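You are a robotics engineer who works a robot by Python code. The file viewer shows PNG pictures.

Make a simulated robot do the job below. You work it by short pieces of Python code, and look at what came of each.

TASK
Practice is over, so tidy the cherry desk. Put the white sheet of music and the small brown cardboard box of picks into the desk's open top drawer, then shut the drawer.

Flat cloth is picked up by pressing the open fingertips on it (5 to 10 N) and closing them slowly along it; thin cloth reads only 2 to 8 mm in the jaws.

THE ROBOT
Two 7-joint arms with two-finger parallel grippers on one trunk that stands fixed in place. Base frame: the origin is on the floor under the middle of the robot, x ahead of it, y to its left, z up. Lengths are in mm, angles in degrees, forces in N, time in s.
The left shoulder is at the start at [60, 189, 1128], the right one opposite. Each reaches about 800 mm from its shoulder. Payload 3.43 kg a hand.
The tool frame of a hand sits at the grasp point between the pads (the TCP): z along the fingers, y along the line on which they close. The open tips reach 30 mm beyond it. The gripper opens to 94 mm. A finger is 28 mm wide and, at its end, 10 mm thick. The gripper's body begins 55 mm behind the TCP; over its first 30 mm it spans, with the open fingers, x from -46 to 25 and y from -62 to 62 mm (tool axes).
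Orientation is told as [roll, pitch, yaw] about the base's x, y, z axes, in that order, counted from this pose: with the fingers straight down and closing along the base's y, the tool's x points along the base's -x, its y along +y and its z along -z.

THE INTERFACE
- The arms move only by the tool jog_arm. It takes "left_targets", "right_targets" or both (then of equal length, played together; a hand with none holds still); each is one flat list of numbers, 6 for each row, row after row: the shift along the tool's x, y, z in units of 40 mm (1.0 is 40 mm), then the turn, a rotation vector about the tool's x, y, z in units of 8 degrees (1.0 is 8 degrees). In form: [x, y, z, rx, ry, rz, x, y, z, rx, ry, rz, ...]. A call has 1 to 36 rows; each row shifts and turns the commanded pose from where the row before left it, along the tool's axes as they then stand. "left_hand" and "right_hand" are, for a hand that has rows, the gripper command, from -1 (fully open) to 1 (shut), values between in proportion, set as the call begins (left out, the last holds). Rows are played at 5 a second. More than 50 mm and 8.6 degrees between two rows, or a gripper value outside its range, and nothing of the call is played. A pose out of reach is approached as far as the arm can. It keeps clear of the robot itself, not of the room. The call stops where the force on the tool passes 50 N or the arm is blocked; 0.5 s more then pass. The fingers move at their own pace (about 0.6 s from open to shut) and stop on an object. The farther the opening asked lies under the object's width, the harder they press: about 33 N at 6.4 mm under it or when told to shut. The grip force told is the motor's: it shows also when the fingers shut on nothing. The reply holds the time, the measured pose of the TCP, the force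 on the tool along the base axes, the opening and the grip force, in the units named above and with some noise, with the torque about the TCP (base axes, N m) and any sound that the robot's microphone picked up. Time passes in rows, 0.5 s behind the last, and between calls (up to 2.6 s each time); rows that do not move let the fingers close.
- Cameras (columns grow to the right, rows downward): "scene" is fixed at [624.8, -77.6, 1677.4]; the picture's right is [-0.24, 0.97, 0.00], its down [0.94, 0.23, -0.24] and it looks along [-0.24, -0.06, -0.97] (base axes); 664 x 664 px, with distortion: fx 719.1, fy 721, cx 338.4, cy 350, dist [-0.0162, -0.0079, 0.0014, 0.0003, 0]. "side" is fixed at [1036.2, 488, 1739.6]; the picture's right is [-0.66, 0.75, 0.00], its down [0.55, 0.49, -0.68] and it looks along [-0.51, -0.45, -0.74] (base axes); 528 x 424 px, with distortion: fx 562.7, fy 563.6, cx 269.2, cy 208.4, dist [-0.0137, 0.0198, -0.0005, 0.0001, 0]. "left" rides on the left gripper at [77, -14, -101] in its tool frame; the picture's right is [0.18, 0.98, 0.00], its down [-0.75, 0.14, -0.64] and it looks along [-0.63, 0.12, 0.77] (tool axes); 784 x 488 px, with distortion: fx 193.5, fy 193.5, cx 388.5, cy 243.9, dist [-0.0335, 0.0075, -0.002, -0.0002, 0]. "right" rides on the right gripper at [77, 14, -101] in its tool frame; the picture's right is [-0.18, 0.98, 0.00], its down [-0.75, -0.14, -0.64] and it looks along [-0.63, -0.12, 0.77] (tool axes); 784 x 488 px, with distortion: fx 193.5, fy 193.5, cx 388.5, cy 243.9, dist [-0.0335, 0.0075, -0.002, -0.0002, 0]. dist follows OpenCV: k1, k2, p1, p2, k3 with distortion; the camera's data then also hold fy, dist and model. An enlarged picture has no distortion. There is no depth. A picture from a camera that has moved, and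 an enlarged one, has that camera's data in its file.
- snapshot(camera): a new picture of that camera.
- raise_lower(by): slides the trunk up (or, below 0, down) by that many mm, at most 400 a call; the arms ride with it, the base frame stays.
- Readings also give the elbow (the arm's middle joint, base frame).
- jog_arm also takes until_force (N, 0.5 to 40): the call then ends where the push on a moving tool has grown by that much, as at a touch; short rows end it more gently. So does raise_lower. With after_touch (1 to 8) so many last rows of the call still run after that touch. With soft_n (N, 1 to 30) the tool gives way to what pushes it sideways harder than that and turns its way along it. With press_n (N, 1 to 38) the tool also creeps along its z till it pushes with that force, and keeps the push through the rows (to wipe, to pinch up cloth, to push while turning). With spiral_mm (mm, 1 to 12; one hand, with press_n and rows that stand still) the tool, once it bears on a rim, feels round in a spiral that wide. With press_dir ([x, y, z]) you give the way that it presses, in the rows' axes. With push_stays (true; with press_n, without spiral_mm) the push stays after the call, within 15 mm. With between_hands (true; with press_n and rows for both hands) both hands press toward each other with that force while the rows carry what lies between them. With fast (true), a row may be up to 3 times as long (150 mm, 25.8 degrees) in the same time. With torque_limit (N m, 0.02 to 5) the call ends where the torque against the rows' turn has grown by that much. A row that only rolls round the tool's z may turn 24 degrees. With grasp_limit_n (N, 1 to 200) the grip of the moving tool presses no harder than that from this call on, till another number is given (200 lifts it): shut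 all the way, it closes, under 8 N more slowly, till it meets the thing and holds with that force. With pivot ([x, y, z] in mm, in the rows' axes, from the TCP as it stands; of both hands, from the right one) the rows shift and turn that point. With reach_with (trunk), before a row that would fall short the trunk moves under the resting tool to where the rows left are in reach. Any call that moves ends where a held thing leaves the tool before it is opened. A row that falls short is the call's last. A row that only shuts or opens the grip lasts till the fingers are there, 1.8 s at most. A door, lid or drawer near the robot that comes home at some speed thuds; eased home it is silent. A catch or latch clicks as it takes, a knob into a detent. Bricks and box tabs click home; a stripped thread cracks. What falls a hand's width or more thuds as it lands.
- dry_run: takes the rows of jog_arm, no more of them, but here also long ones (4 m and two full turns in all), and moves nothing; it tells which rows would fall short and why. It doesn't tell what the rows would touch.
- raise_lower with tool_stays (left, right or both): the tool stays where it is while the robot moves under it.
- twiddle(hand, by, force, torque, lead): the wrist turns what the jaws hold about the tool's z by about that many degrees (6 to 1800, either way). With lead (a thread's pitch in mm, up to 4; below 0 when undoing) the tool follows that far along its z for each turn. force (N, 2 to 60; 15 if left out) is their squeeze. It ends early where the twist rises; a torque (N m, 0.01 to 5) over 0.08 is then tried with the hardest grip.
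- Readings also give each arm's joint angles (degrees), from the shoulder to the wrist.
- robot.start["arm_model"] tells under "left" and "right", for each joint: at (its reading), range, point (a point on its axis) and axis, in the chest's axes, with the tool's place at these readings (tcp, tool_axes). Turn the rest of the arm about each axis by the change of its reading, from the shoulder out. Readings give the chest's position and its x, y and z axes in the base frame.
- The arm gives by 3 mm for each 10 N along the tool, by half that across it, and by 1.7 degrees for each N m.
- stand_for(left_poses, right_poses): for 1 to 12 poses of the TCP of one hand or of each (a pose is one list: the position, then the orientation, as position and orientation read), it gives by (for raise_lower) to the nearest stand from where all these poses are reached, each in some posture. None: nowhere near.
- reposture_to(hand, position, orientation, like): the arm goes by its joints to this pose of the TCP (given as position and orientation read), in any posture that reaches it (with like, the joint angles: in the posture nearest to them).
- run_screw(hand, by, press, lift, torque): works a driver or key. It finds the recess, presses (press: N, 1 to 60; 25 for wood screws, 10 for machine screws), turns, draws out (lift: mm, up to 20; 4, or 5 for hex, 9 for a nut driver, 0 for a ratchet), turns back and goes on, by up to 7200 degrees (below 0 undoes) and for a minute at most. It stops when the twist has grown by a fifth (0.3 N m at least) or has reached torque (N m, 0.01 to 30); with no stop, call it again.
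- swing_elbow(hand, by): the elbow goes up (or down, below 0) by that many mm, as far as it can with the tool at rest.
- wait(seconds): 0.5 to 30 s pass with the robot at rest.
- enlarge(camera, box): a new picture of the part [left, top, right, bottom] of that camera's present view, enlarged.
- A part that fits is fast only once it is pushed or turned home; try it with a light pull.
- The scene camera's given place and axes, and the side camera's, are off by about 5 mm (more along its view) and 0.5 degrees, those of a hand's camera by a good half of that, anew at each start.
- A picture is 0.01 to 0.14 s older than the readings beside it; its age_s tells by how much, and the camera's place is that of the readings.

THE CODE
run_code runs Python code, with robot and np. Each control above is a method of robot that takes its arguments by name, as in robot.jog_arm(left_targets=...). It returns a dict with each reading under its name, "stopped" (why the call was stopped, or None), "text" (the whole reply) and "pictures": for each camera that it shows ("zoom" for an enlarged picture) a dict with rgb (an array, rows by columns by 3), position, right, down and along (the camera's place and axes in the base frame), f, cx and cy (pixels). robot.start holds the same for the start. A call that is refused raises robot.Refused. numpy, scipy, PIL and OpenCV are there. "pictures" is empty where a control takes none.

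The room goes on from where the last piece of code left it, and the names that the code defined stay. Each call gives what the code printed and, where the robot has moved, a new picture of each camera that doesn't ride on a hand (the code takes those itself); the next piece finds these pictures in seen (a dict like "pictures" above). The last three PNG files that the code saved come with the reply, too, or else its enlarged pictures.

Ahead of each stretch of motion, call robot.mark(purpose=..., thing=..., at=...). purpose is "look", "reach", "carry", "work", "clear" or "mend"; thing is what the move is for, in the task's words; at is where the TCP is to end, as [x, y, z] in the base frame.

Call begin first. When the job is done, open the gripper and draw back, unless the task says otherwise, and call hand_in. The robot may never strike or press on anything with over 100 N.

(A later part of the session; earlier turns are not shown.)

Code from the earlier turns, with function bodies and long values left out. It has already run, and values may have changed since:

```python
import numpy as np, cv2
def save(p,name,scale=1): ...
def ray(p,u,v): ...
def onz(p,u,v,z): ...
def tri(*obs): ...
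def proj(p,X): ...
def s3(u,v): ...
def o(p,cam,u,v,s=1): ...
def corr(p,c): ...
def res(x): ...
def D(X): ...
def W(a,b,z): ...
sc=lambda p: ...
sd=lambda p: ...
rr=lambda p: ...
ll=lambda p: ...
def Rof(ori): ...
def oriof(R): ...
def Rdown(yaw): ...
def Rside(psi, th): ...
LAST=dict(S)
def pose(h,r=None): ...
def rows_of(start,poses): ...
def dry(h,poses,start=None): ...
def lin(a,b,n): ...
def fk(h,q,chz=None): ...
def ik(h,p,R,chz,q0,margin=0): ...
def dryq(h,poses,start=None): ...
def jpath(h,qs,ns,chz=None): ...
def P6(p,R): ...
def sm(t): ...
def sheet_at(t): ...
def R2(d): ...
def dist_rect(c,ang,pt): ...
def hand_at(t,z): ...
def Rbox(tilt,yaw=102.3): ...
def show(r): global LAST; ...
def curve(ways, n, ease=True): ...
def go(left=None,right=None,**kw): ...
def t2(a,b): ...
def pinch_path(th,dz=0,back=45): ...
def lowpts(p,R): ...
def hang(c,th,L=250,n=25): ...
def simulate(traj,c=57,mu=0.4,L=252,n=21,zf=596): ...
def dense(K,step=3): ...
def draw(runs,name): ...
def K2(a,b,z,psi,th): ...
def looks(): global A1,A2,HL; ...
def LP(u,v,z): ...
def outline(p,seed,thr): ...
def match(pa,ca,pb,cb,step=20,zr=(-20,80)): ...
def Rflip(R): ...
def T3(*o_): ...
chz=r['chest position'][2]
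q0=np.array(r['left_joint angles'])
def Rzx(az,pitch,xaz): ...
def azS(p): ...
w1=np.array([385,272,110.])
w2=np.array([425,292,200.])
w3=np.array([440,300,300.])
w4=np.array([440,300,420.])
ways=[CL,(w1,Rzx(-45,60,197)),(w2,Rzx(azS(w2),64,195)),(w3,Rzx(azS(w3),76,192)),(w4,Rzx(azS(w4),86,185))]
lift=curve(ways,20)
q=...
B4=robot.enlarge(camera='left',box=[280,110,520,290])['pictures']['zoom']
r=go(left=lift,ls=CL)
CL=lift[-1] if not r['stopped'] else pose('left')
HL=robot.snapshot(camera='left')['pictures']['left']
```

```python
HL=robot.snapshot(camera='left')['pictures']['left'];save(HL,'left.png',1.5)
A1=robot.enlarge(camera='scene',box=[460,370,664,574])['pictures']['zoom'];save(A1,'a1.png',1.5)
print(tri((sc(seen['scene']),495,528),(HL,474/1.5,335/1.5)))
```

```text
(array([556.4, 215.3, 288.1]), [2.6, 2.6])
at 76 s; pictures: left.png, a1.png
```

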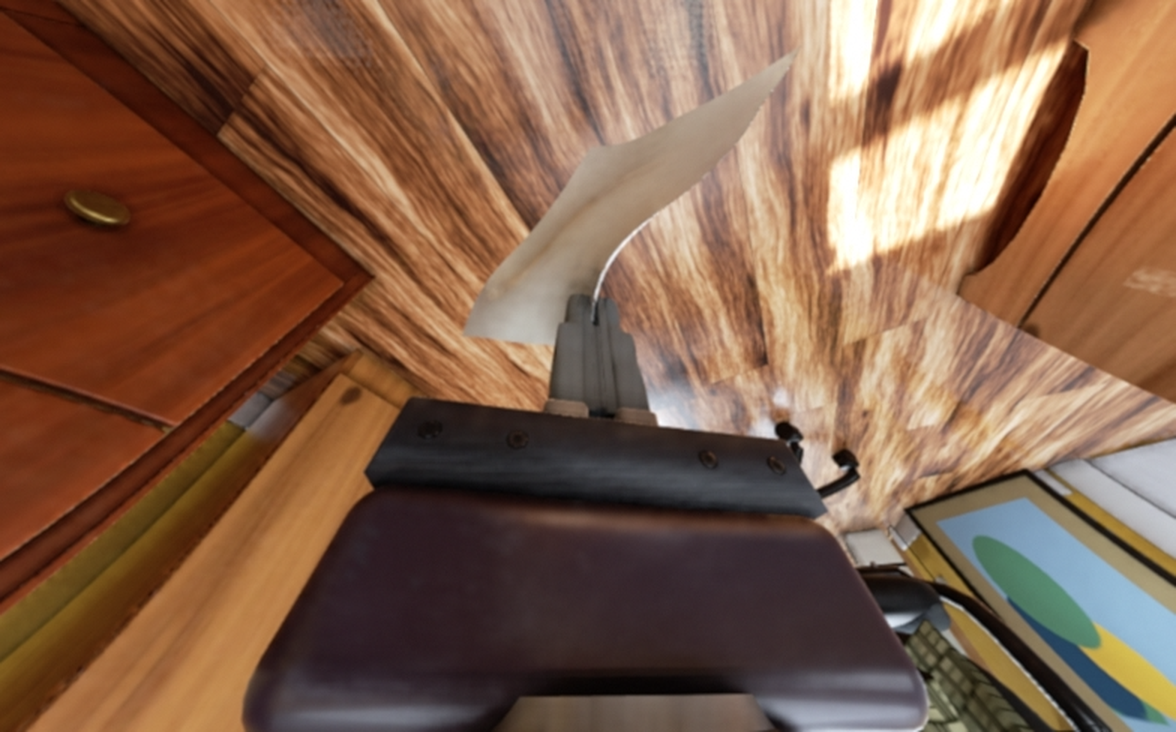

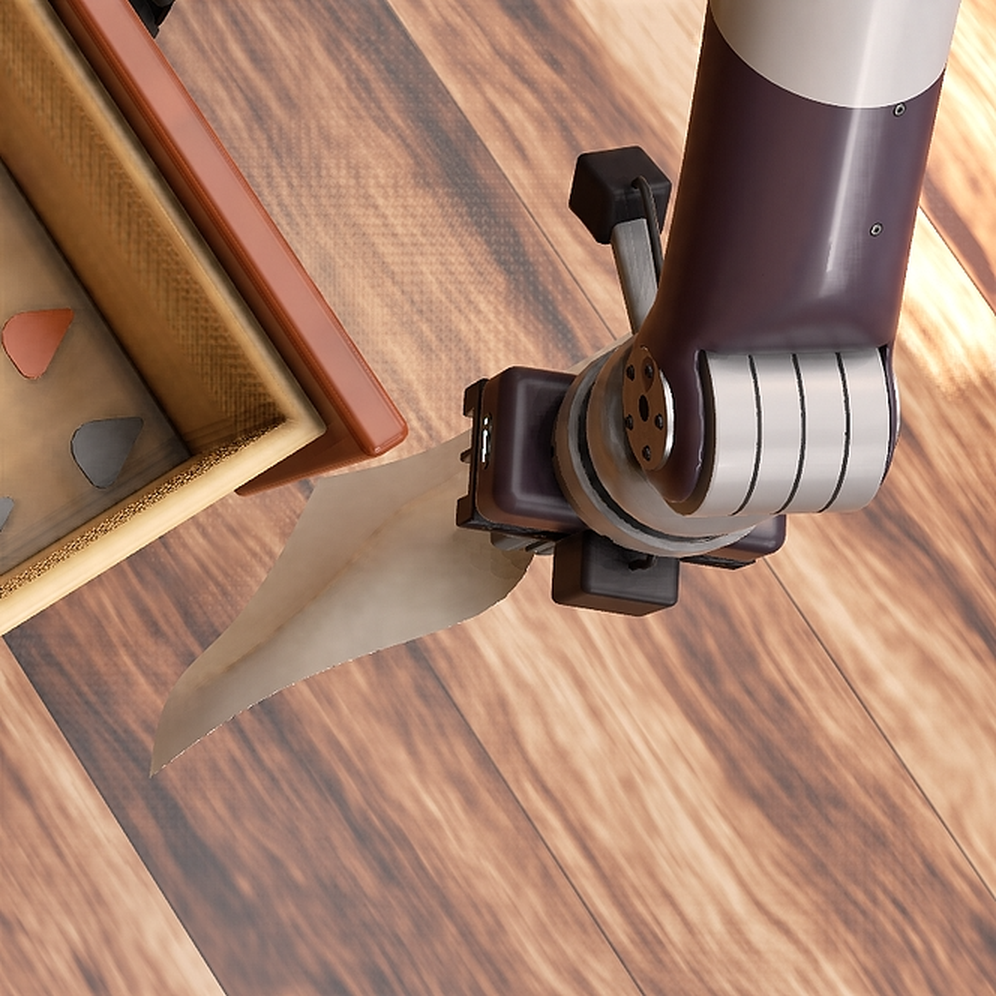

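```python
robot.mark(purpose='mend',thing='white sheet of music',at=[441.,298.,1075.])
r=robot.raise_lower(by=400);show(r)
if not r['stopped']:
    r=robot.raise_lower(by=255);show(r)
HL=robot.snapshot(camera='left')['pictures']['left'];save(HL,'left.png',1.5)
```

```text
t 81.2 stopped: None
  left D [ 523.5 -101.   819.8] ori [1.0, -4.0, 5.1] F [0.7, 0.5, 0.2] T [-0.03, 0.02, 0.04] w 1.6 32.9 q [15.9, 3.6, 44.4, 81.8, -0.3, 46.1, -10.6]
  right D [ -88.  -384.9  700.8] ori [-0.2, -0.1, 70.1] F [0.5, -0.3, -0.2] T [0.01, -0.01, -0.02] w 94.0 0.1 q [44.6, -0.7, 49.6, 124.1, 2.1, 6.8, -116.7]
  {'chest position': [1.0, -0.4, 930.7], 'stops so far': 1}
t 85.1 stopped: None
  left D [ 522.8 -101.3 1075.3] ori [1.0, -3.9, 5.1] F [0.4, -0.3, -0.7] T [-0.01, 0.03, 0.09] w 1.6 32.8 q [15.9, 3.8, 43.8, 82.5, -0.3, 45.9, -10.6]
  right D [ -88.5 -386.2  955. ] ori [-0.2, -0.1, 70.2] F [-0.2, 0.3, 0.7] T [-0.04, 0.01, 0.0] w 94.0 0.0 q [44.7, -0.8, 49.3, 124.2, 2.0, 7.0, -116.7]
  {'chest position': [0.9, 0.1, 1187.3], 'stops so far': 1}
at 85 s; pictures: scene, side, left.png
```

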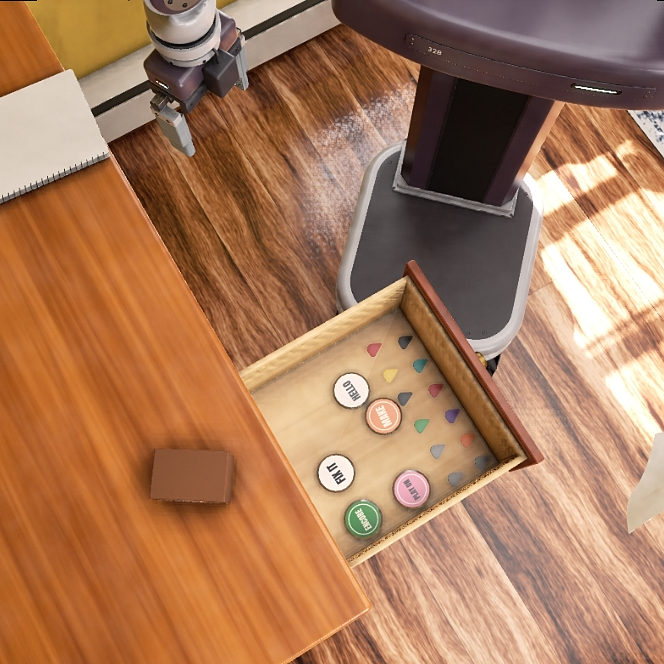

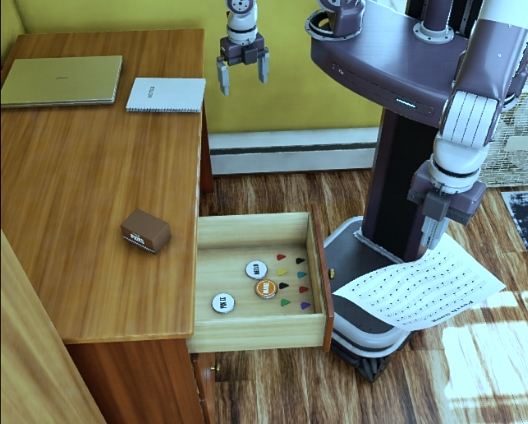

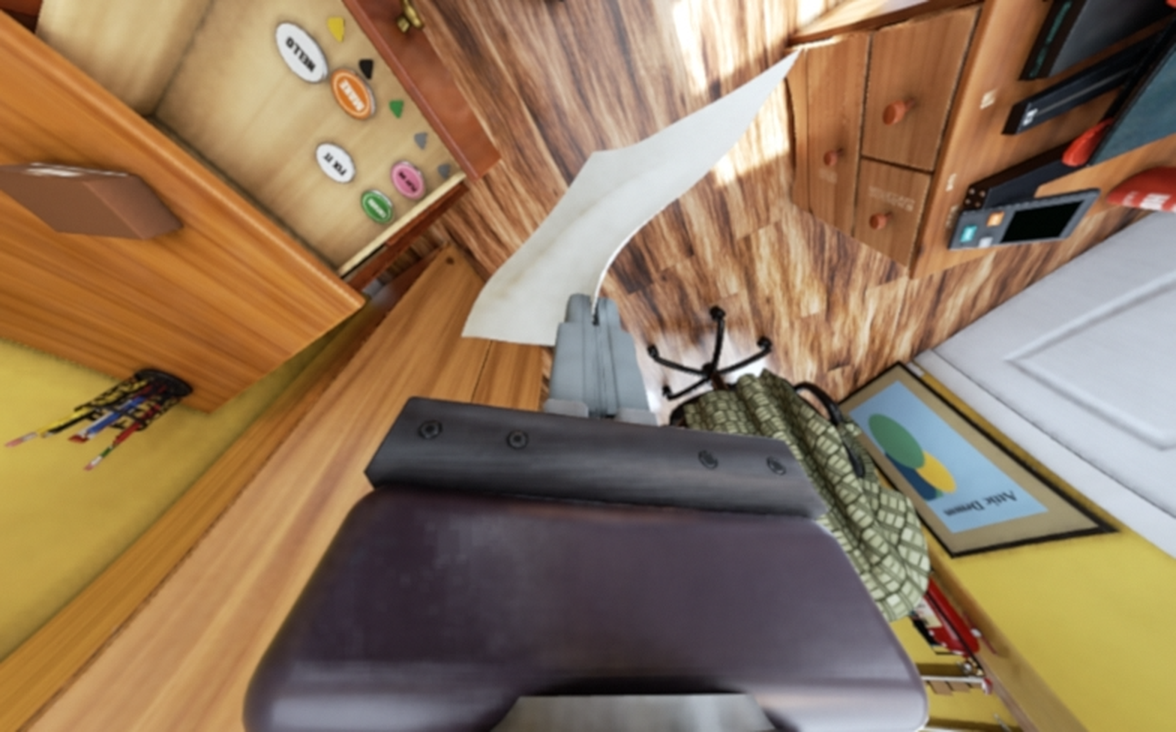

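```python
CL=pose('left');CR=pose('right')
hp=np.array([425,25,1092.]);HO=(hp,Rzx(azS(hp),84,130))
mid=np.array([440,170,1092.])
seg=curve([CL,(mid,Rzx(azS(mid),85,158)),HO],18)
t=dryq('left',seg,CL);print(t)
if 'every row' in t:
    robot.mark(purpose='mend',thing='white sheet of music',at=[float(x) for x in hp])
    r=go(left=seg,ls=CL);print(r['left_position'])
    CL=seg[-1] if not r['stopped'] else pose('left')
```

```text
every row is in reach
t 90.0 stopped: None
  left D [ 317.3 -282.3 1091.9] ori [3.0, -5.4, -50.3] F [0.2, 0.9, 0.5] T [0.03, -0.01, 0.06] w 1.6 32.9 q [-24.2, 2.5, 41.3, 84.6, -0.2, 45.4, -25.7]
  right D [ -89.  -385.9  955.2] ori [-0.2, -0.2, 70.2] F [-0.1, -0.5, -0.4] T [-0.02, 0.03, -0.01] w 94.0 0.0 q [44.6, -1.0, 50.1, 123.9, 2.0, 6.9, -116.7]
  {"left joints allow a turn about the tool's z of": [140.0, -190.0], 'chest position': [0.8, -0.2, 1188.1], 'stops so far': 1}
[424.0, 24.8, 1091.9]
at 90 s; pictures: scene, side
```

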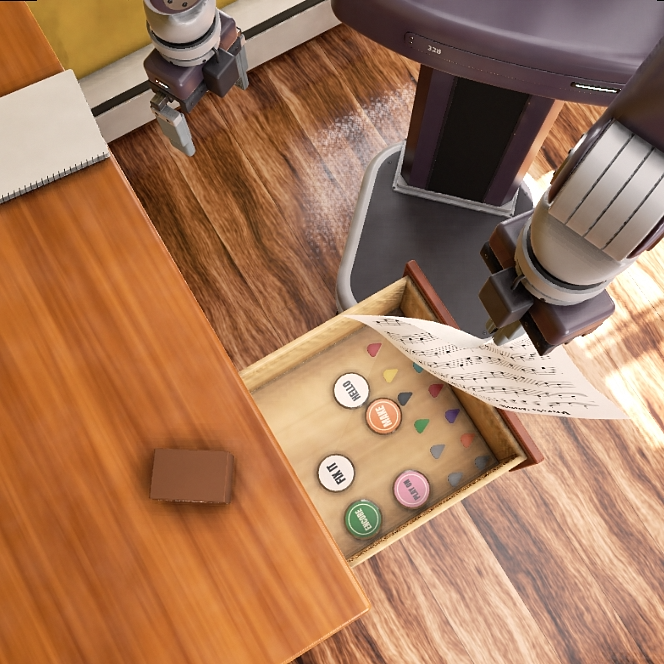

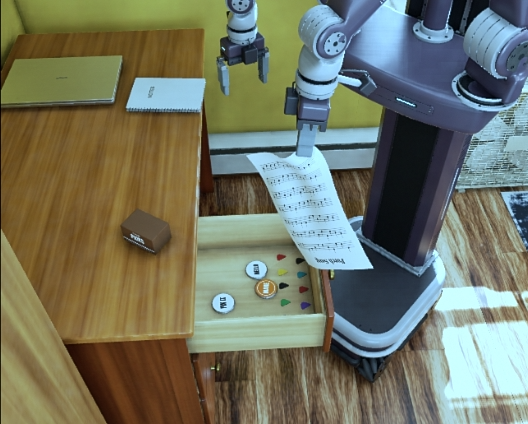

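```python
r=robot.wait(seconds=1.5);LAST={**LAST,**r}
A1=robot.enlarge(camera='scene',box=[330,240,530,440])['pictures']['zoom'];save(A1,'a1.png',1.5)
A2=robot.enlarge(camera='side',box=[230,120,360,225])['pictures']['zoom'];save(A2,'a2.png',2)
HL=robot.snapshot(camera='left')['pictures']['left'];save(HL,'left.png',1.5)
```

```text
at 93 s; pictures: scene, side, a1.png, a2.png, left.png
```

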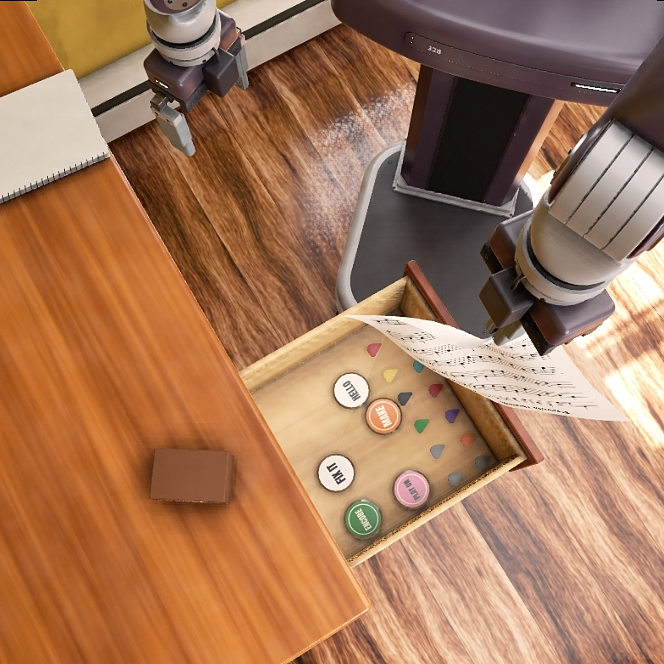

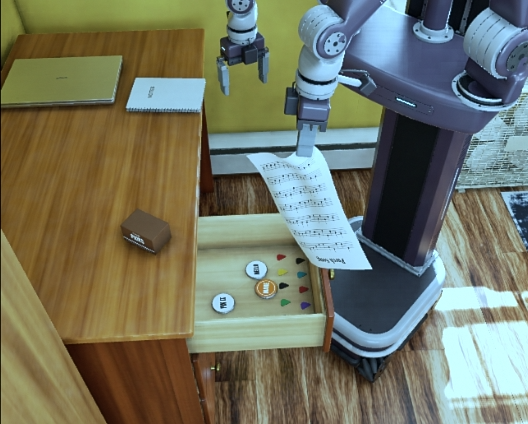

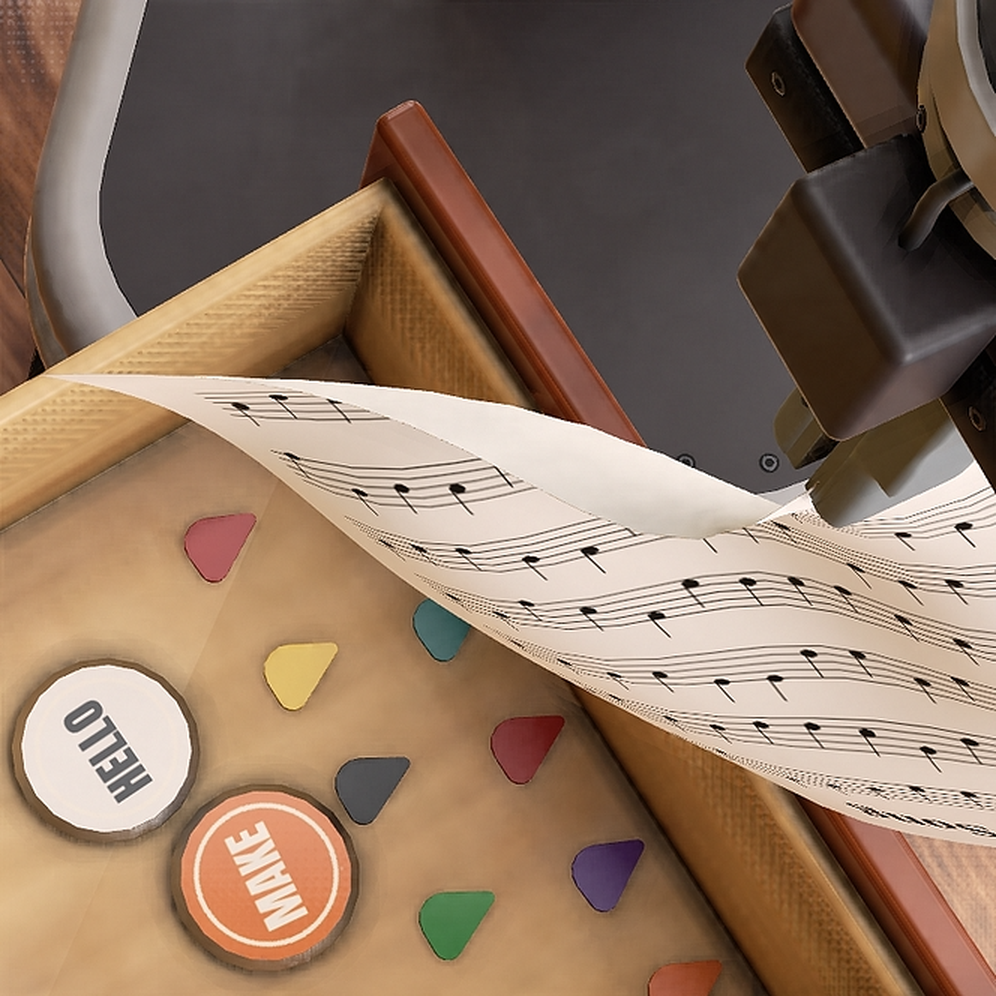

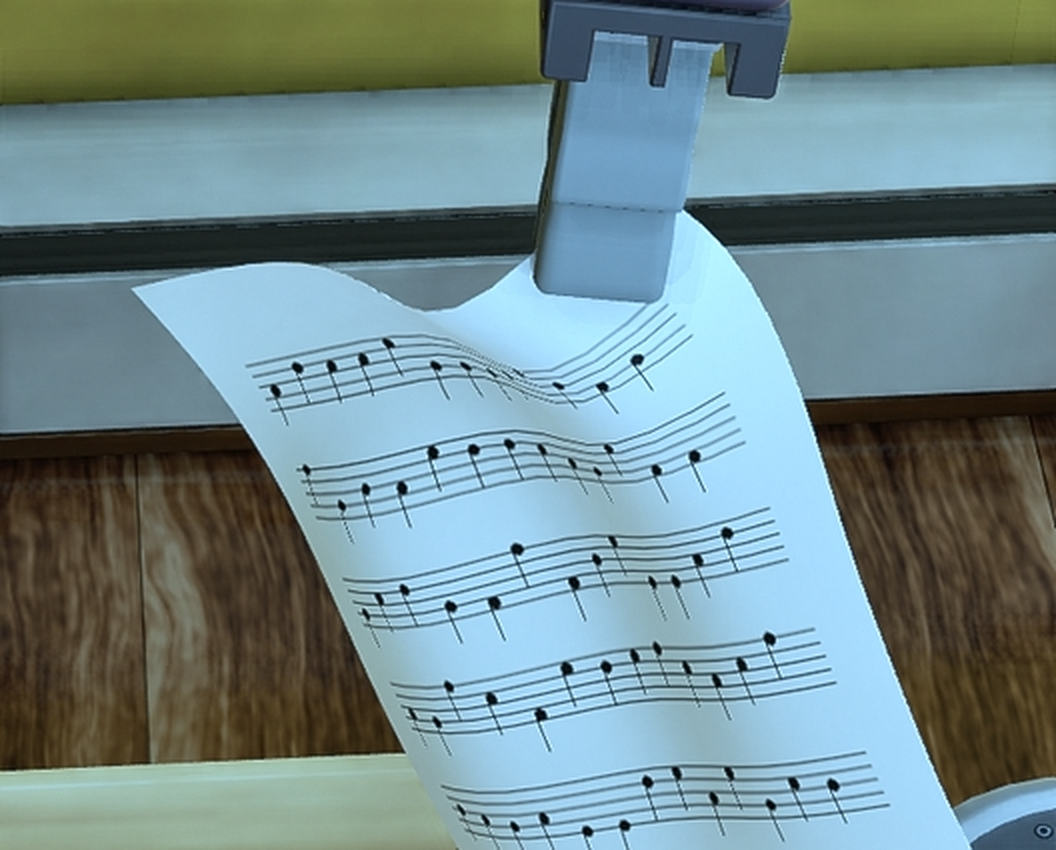

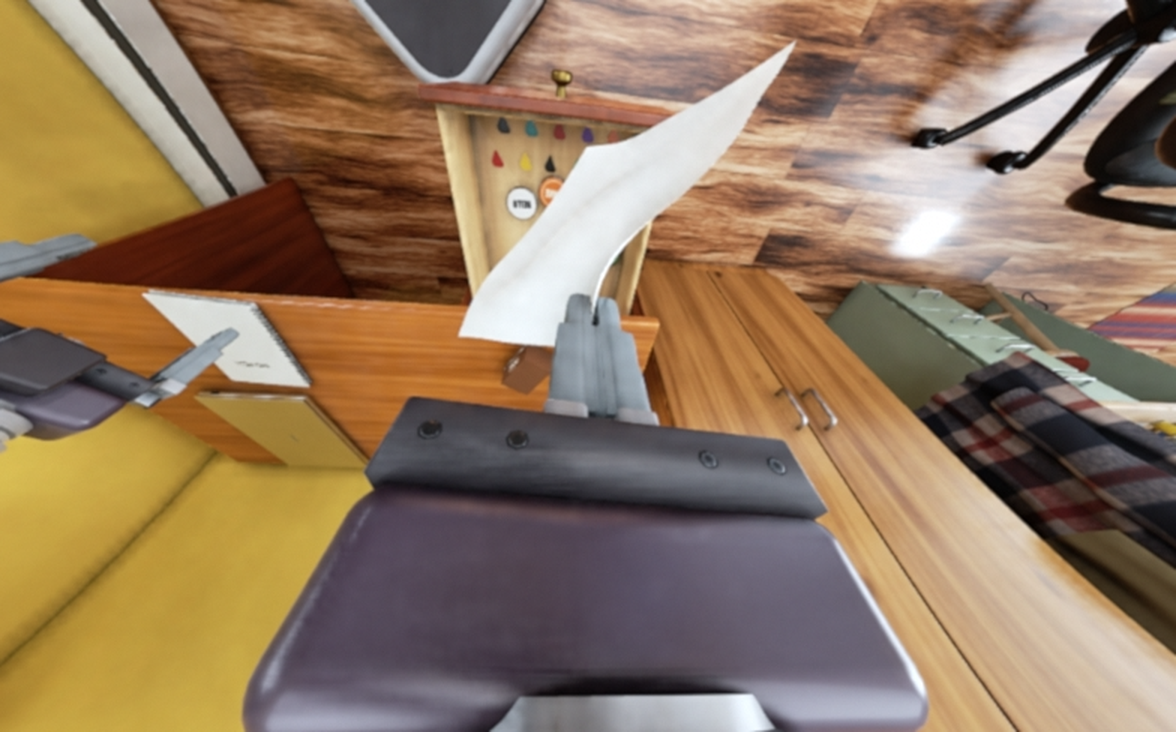

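```python
from scipy.interpolate import splprep,splev
e1=np.array([(45,375),(150,376),(250,379),(300,387),(340,398),(400,421),(450,445),(500,472),(550,497),(600,518),(650,533),(700,539),(740,531),(770,515),(805,495)])/1.5
e2=np.array([(133,289),(200,273),(250,264),(290,262),(330,269),(370,287),(400,302),(430,311),(460,307),(490,290),(535,254)])/2
def spl(c,n): t,_=splprep(c.T,s=1,k=3);return np.array(splev(np.linspace(0,1,n),t)).T
E1=spl(e1,28);E2=spl(e2,600)
for P,d,g in match(sc(A1),E1,sd(A2),E2,1,(900,1100)): print(P,round(d,1),g and (int(g[0]),int(g[1])))
for n,a,b in [('corner',(45,375),(133,289)),('7-1',(241,407),(275,390)),('7-2',(279,398),(297,367)),('7-3',(333,402),(331,366)),('6-1',(291,457),(306,469)),('6-2',(360,493),(342,505)),('6-3',(402,488),(365,489)),('6-4',(458,488),(402,487)),('5-4',(531,559),(450,607)),('5-5',(588,551),(494,602)),('finger',(806,490),(536,285))]:
    print(n,tri((sc(A1),a[0]/1.5,a[1]/1.5),(sd(A2),b[0]/2,b[1]/2)))
p,R=pose('left');print('fingertip',p+R@[-12,10,30],p+R@[0,0,30])
print('c2',tri((sc(seen['scene']),629,421),(sd(seen['side']),373,269)))
```

```text
[ 420.2 -126.7  965. ] 0.4 (964, 965)
[ 420.4 -120.4  970. ] 0.3 (969, 970)
[ 420.4 -114.2  975. ] 0.2 (974, 975)
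[ 420.3 -108.1  980. ] 0.1 (979, 980)
[ 420.3 -102.   985. ] 0.2 (984, 985)
[420.3 -96.1 990. ] 0.5 (989, 990)
[420.3 -90.2 994. ] 0.3 (994, 995)
[420.8 -84.3 999. ] 0.5 (998, 999)
[ 421.5  -78.5 1003. ] 0.3 (1002, 1003)
[ 422.5  -72.7 1007. ] 0.3 (1006, 1007)
[ 423.6  -67.  1010. ] 0.5 (1010, 1011)
[ 425.4  -61.4 1014. ] 0.1 (1014, 1015)
[ 427.6  -55.9 1018. ] 0.3 (1017, 1018)
[ 429.7  -50.4 1021. ] 0.3 (1021, 1022)
[ 432.2  -45.1 1025. ] 0.3 (1024, 1025)
[ 434.5  -39.9 1028. ] 0.1 (1027, 1029)
[ 436.8  -34.7 1031. ] 0.2 (1030, 1032)
[ 439.   -29.6 1034. ] 0.1 (1033, 1035)
[ 440.7  -24.5 1036. ] 0.4 (1036, 1037)
[ 442.6  -19.4 1039. ] 0.2 (1038, 1039)
[ 444.2  -14.3 1042. ] 0.6 (1041, 1042)
[ 445.5   -9.1 1045. ] 0.6 (1044, 1045)
[ 446.2   -4.1 1048. ] 0.1 (1048, 1048)
[ 446.4    0.7 1052. ] 0.1 (1052, 1052)
[ 445.8    4.9 1057. ] 0.7 (1056, 1057)
[ 444.     8.9 1061. ] 0.6 (1061, 1062)
[ 441.6   12.  1066. ] 0.3 (1066, 1066)
[ 439.4   15.1 1071. ] 0.1 (1071, 1071)
corner (array([ 420.6, -127. ,  964.7]), [0.6, 0.6])
7-1 (array([412.7, -86. , 949.6]), [0.4, 0.4])
7-2 (array([412.5, -78.6, 961.8]), [0.4, 0.4])
7-3 (array([412.5, -67.5, 968.9]), [0.2, 0.2])
6-1 (array([415.8, -73. , 932.2]), [0.2, 0.2])
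6-2 (array([420.3, -56.8, 933.3]), [0.3, 0.3])
6-3 (array([420.3, -48.9, 944.2]), [0.5, 0.5])
6-4 (array([419.3, -37.7, 951.4]), [0.4, 0.4])
5-4 (array([423.8, -17.5, 926. ]), [0.5, 0.5])
5-5 (array([420.6,  -6.4, 932.8]), [0.2, 0.2])
finger (array([ 436.6,   15.9, 1061.8]), [1.1, 1.1])
fingertip [ 442.3   21.  1063.7] [ 427.    23.7 1062.1]
c2 (array([437.3, 208.5, 891.9]), [0.8, 0.8])
at 93 s; pictures: none, as the robot has not moved
```

```python
def frame(z,x):
    z=np.array(z,float);z/=np.linalg.norm(z);x=np.array(x,float);x-=z*(x@z);x/=np.linalg.norm(x);return np.stack([x,np.cross(z,x),z],1)
Rh=frame([-0.12,0.58,-0.80],[-0.22,-0.80,-0.56]);Mh=np.array([432.,-46,1023.])
gh=Mh+3*Rh[:,2];preh=gh-65*Rh[:,2]
def cloud(p,R,w):
    bx=[((-22,22),(-62,62),(-75,-55)),((-25,25),(-55,55),(-112,-75)),((-48,-22),(-22,22),(-100,-52)),((-45,45),(-45,45),(-240,-112)),((55,98),(-35,35),(-122,-80)),((-14,14),(-w/2-18,w/2+18),(-55,30))]
    P=[np.stack(np.meshgrid(*[np.linspace(a,b,7) for a,b in B_]),-1).reshape(-1,3) for B_ in bx]
    return p+np.concatenate(P)@R.T
from scipy.spatial import cKDTree
tl=cKDTree(cloud(*pose('left'),30))
print('gap',tl.query(cloud(gh,Rh,50))[0].min(),tl.query(cloud(preh,Rh,50))[0].min())
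m=np.array([345,-235,1030.])
seg=curve([CR,(m,frame([0.02,0.22,-1],[-0.3,-0.95,0])),(preh,Rh)],14)
print(dryq('right',seg+[(gh,Rh)],CR))
q=LAST['right_joint angles']
for p,R in seg[::2]+[(gh,Rh)]:
    q,e,er=ik('right',p,R,1188,q);print(p.round(),q.round(),round(e,1))
```

```text
gap 32.94634232469549 42.095269531824954
right hand would fall short: row 14 (row 14: joint 3, 6 at its end (1 is at the shoulder); short by 8.0 mm and 1.0 degrees; another posture of the arm reaches the last pose; with reach_with the robot looks for a place from which the rows are in reach)
[ 221. -330.  961.] [  42.    4.   42.  127.    7.    7. -119.] 0.0
[ 265. -304.  987.] [  33.    6.   35.  126.   15.   16. -118.] 0.0
[ 307. -272. 1010.] [  25.    8.   27.  124.   20.   24. -115.] 0.0
[ 345. -235. 1030.] [  18.   12.   20.  122.   24.   31. -112.] 0.0
[ 379. -193. 1047.] [  13.   20.   12.  118.   31.   40. -113.] 0.0
[ 409. -144. 1061.] [   8.   27.    6.  113.   36.   49. -112.] 0.0
[ 434.  -95. 1071.] [   3.   40.  -11.  115.   42.   55. -113.] 0.1
[ 432.  -44. 1021.] [  -4.   38.    7.  106.   51.   49. -117.] 0.0
at 93 s; pictures: scene, side
```

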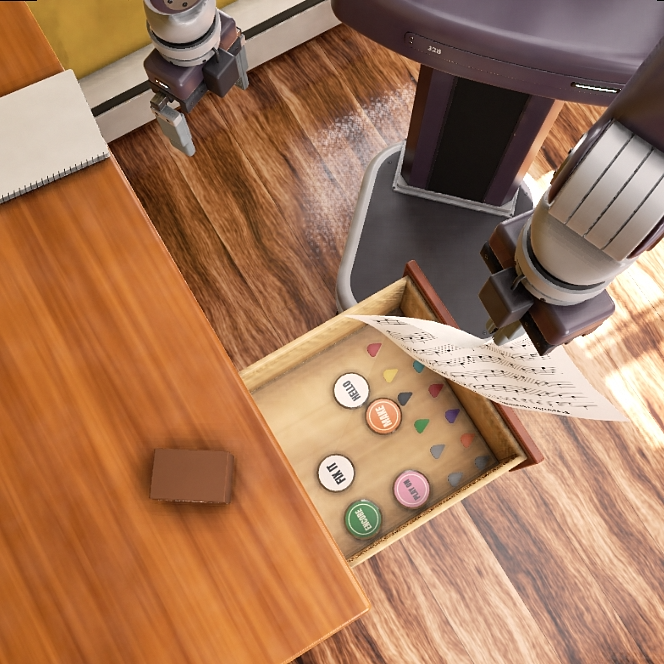

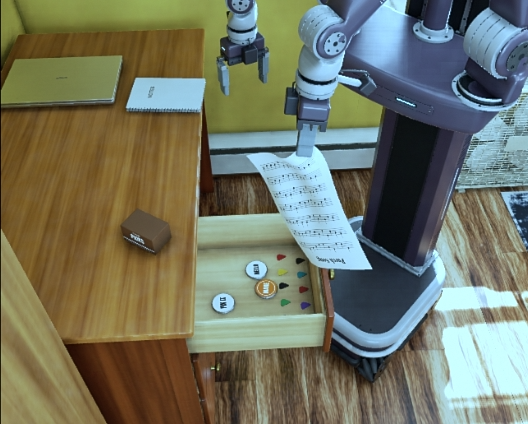

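```python
Rh=frame([0.0,0.58,-0.81],[-0.2,-0.80,-0.57]);Mh=np.array([429.,-46,1023.])
gh=Mh+3*Rh[:,2];preh=gh-52*Rh[:,2]
print('gap',tl.query(cloud(gh,Rh,56))[0].min())
m=np.array([340,-232,1020.])
seg=curve([CR,(m,frame([0.05,0.22,-1],[-0.3,-0.95,0])),(preh,Rh)],14)
t=dryq('right',seg+[(gh,Rh)],CR);print(t)
if 'every row' in t:
    robot.mark(purpose='mend',thing='white sheet of music',at=[float(x) for x in gh])
    r=go(right=seg,rs=CR,right_hand=-0.2);print(r['right_position'])
    CR=seg[-1] if not r['stopped'] else pose('right')
    HR=robot.snapshot(camera='right')['pictures']['right'];save(HR,'right.png',1.5)
    A2=robot.enlarge(camera='side',box=[220,100,360,212])['pictures']['zoom'];save(A2,'a2.png',2)
```

```text
gap 27.41012568085816
every row is in reach
t 95.8 stopped: None
  left D [ 318.2 -281.  1092.9] ori [2.8, -5.4, -50.3] F [-0.9, 0.5, -0.4] T [0.02, 0.01, 0.06] w 1.6 33.0 q [-24.3, 2.4, 41.4, 84.7, -0.3, 45.4, -25.7]
  right D [ 253.4 -356.2 1062.5] ori [8.4, -34.7, 75.7] F [0.7, 0.0, -0.4] T [-0.03, -0.01, -0.02] w 55.9 0.0 q [0.4, 12.4, 35.9, 93.8, 48.9, 50.3, -115.2]
  {"right joints allow a turn about the tool's z of": [290.0, -60.0], 'chest position': [1.0, 0.2, 1189.4], 'stops so far': 1}
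[431.1, -72.7, 1062.5]
at 96 s; pictures: scene, side, right.png, a2.png
```

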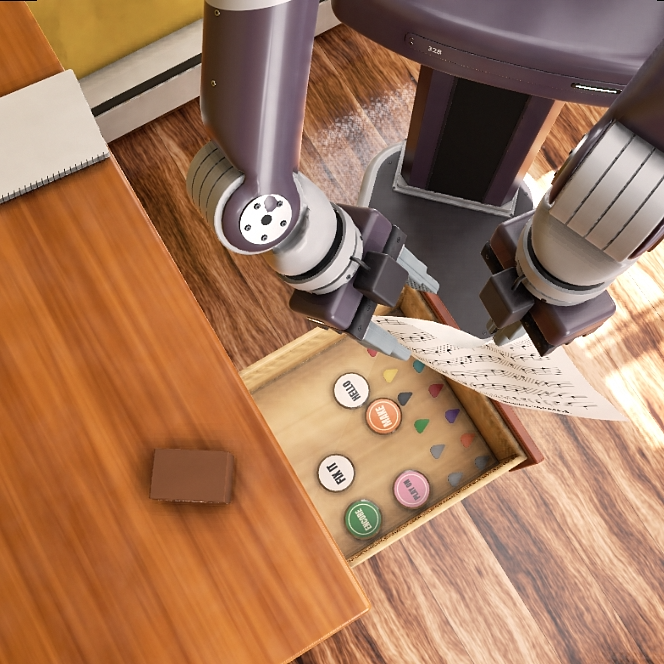

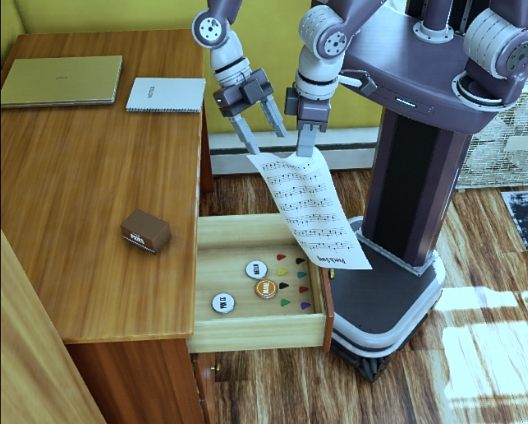

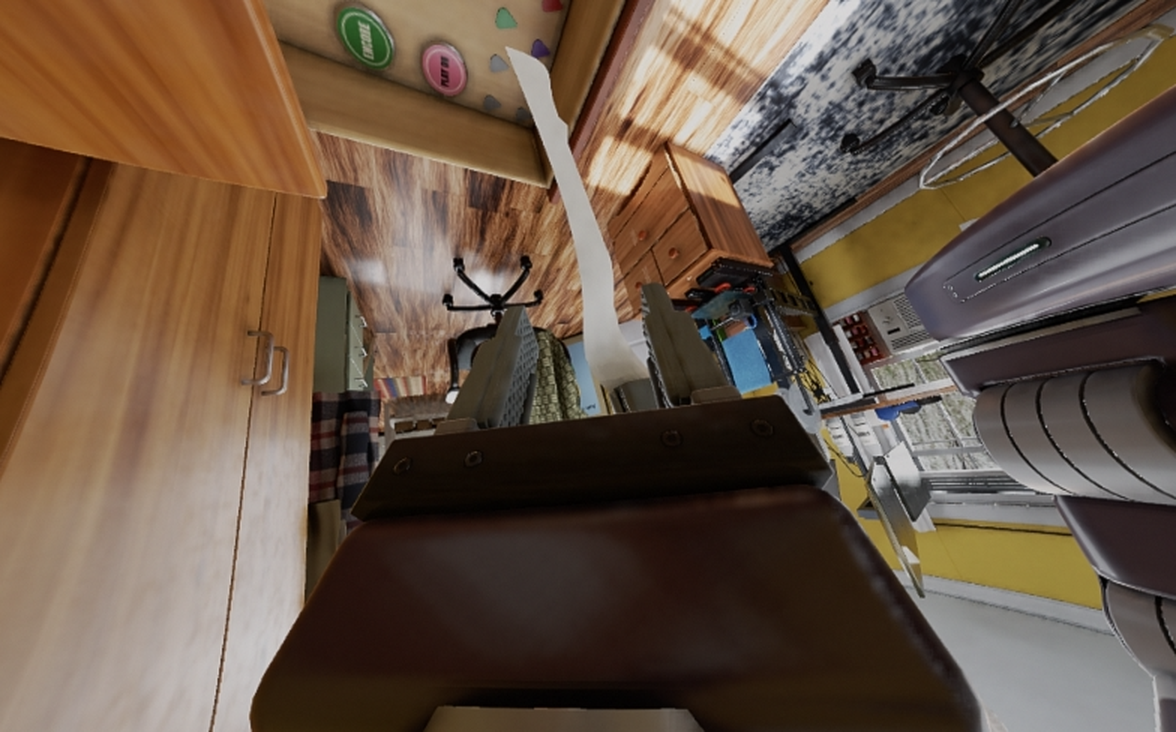

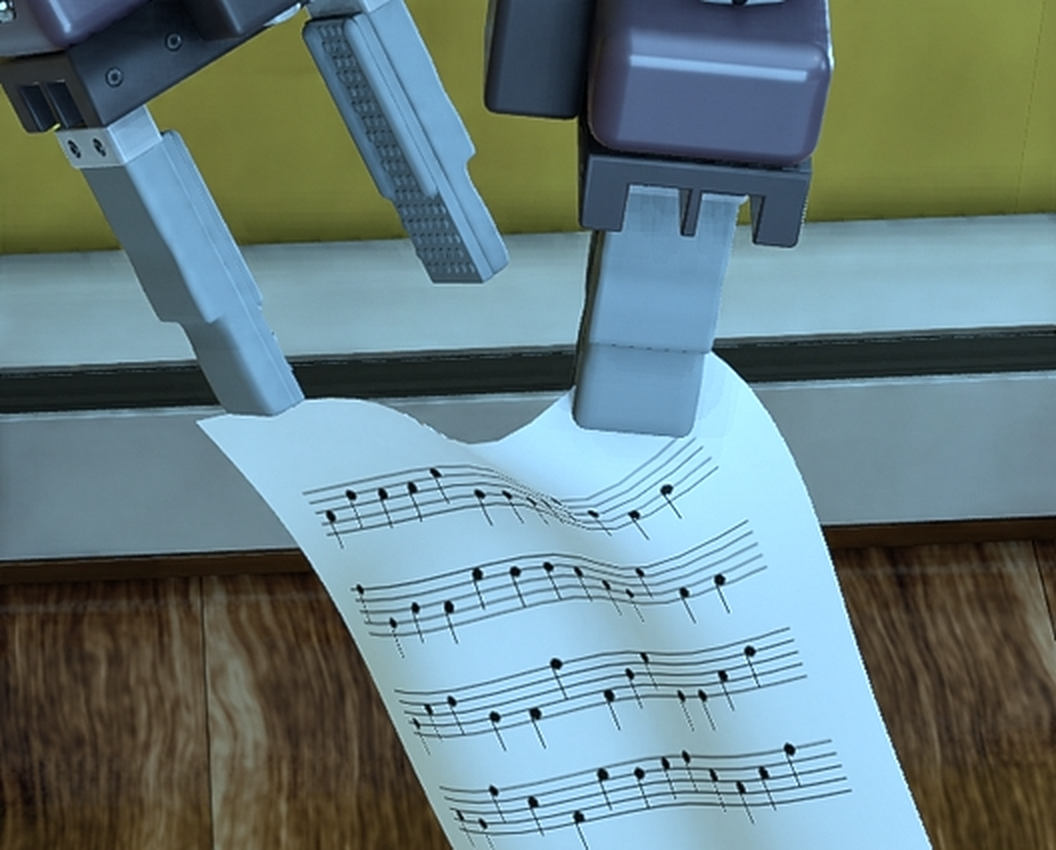

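```python
print(proj(HR,[[420.6,-127,965],[422.5,-72.7,1007],[430,-50,1021],[439,-30,1034]])*1.5)
r=go(right=curve([CR,(gh,Rh)],6),rs=CR);print(r['right_position'])
CR=(gh,Rh) if not r['stopped'] else pose('right')
HR=robot.snapshot(camera='right')['pictures']['right'];save(HR,'right.png',1.5)
A2=robot.enlarge(camera='side',box=[220,100,360,212])['pictures']['zoom'];save(A2,'a2.png',2)
```

```text
[[507.7  67. ]
 [575.8 246.7]
 [582.1 295.9]
 [583.3 332.9]]
t 97.8 stopped: None
  left D [ 318.2 -280.9 1092.9] ori [2.8, -5.4, -50.3] F [0.5, -1.2, 0.1] T [0.01, 0.0, 0.05] w 1.6 33.0 q [-24.3, 2.4, 41.4, 84.7, -0.3, 45.4, -25.7]
  right D [ 273.7 -334.5 1020.4] ori [8.3, -34.8, 75.8] F [-0.7, 0.5, -0.2] T [0.02, 0.01, 0.01] w 55.9 0.0 q [-4.1, 16.4, 40.1, 91.5, 55.7, 44.6, -119.6]
  {"right joints allow a turn about the tool's z of": [300.0, -60.0], 'chest position': [1.0, 0.2, 1189.4], 'stops so far': 1}
[430.1, -43.0, 1020.4]
at 98 s; pictures: scene, side, right.png, a2.png
```

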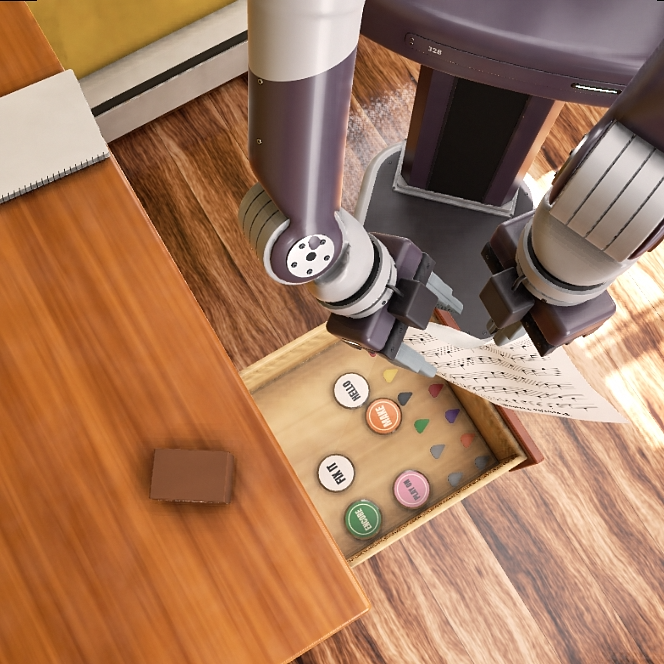

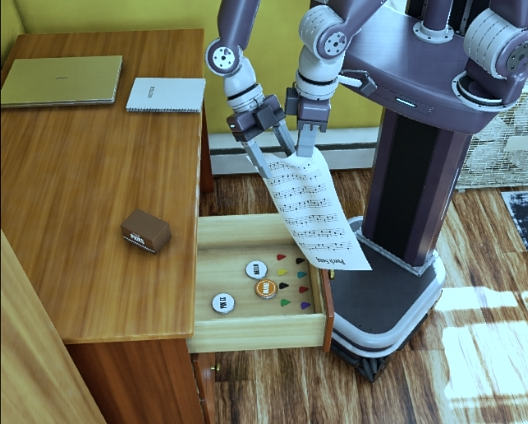

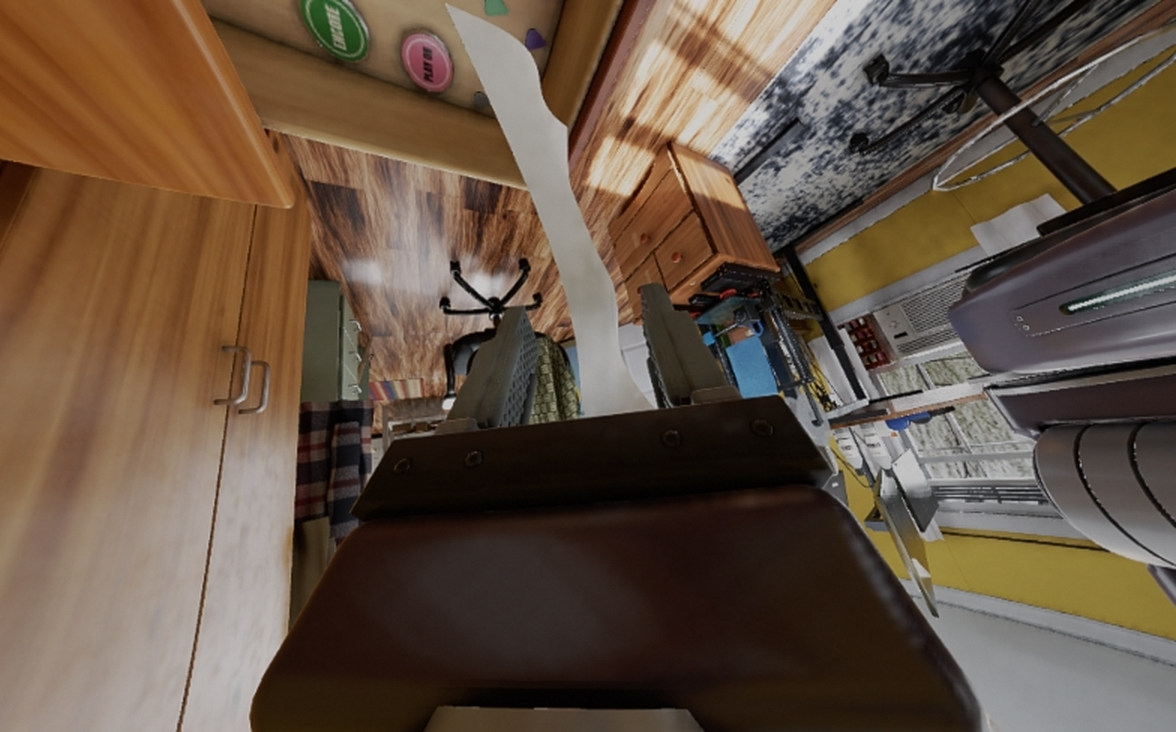

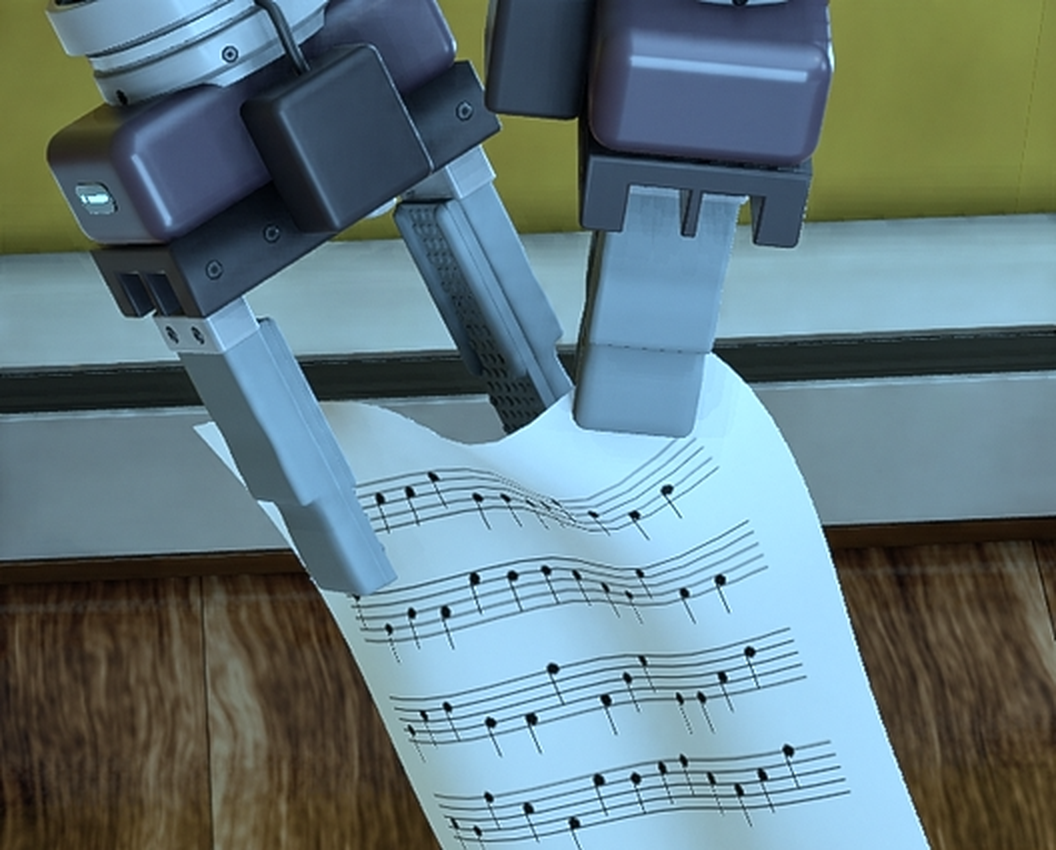

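```python
r=go(right=[CR]*4,rs=CR,right_hand=1)
HR=robot.snapshot(camera='right')['pictures']['right'];save(HR,'right.png',1.5)
A2=robot.enlarge(camera='side',box=[200,100,420,290])['pictures']['zoom'];save(A2,'a2.png',2)
```

```text
t 99.1 stopped: None
  left D [ 318.1 -281.1 1093. ] ori [2.9, -5.6, -50.2] F [0.3, -0.7, 0.4] T [-0.11, -0.1, 0.03] w 1.6 32.7 q [-24.2, 2.3, 41.4, 84.8, -0.1, 45.2, -25.9]
  right D [ 273.4 -334.7 1020.8] ori [8.6, -34.7, 75.6] F [0.5, 0.5, -0.5] T [0.04, 0.0, 0.02] w 6.3 33.0 q [-4.1, 16.7, 39.9, 91.2, 55.5, 44.9, -119.3]
  {"right joints allow a turn about the tool's z of": [300.0, -60.0], 'chest position': [1.0, 0.2, 1189.4], 'stops so far': 1}
at 100 s; pictures: scene, side, right.png, a2.png
```

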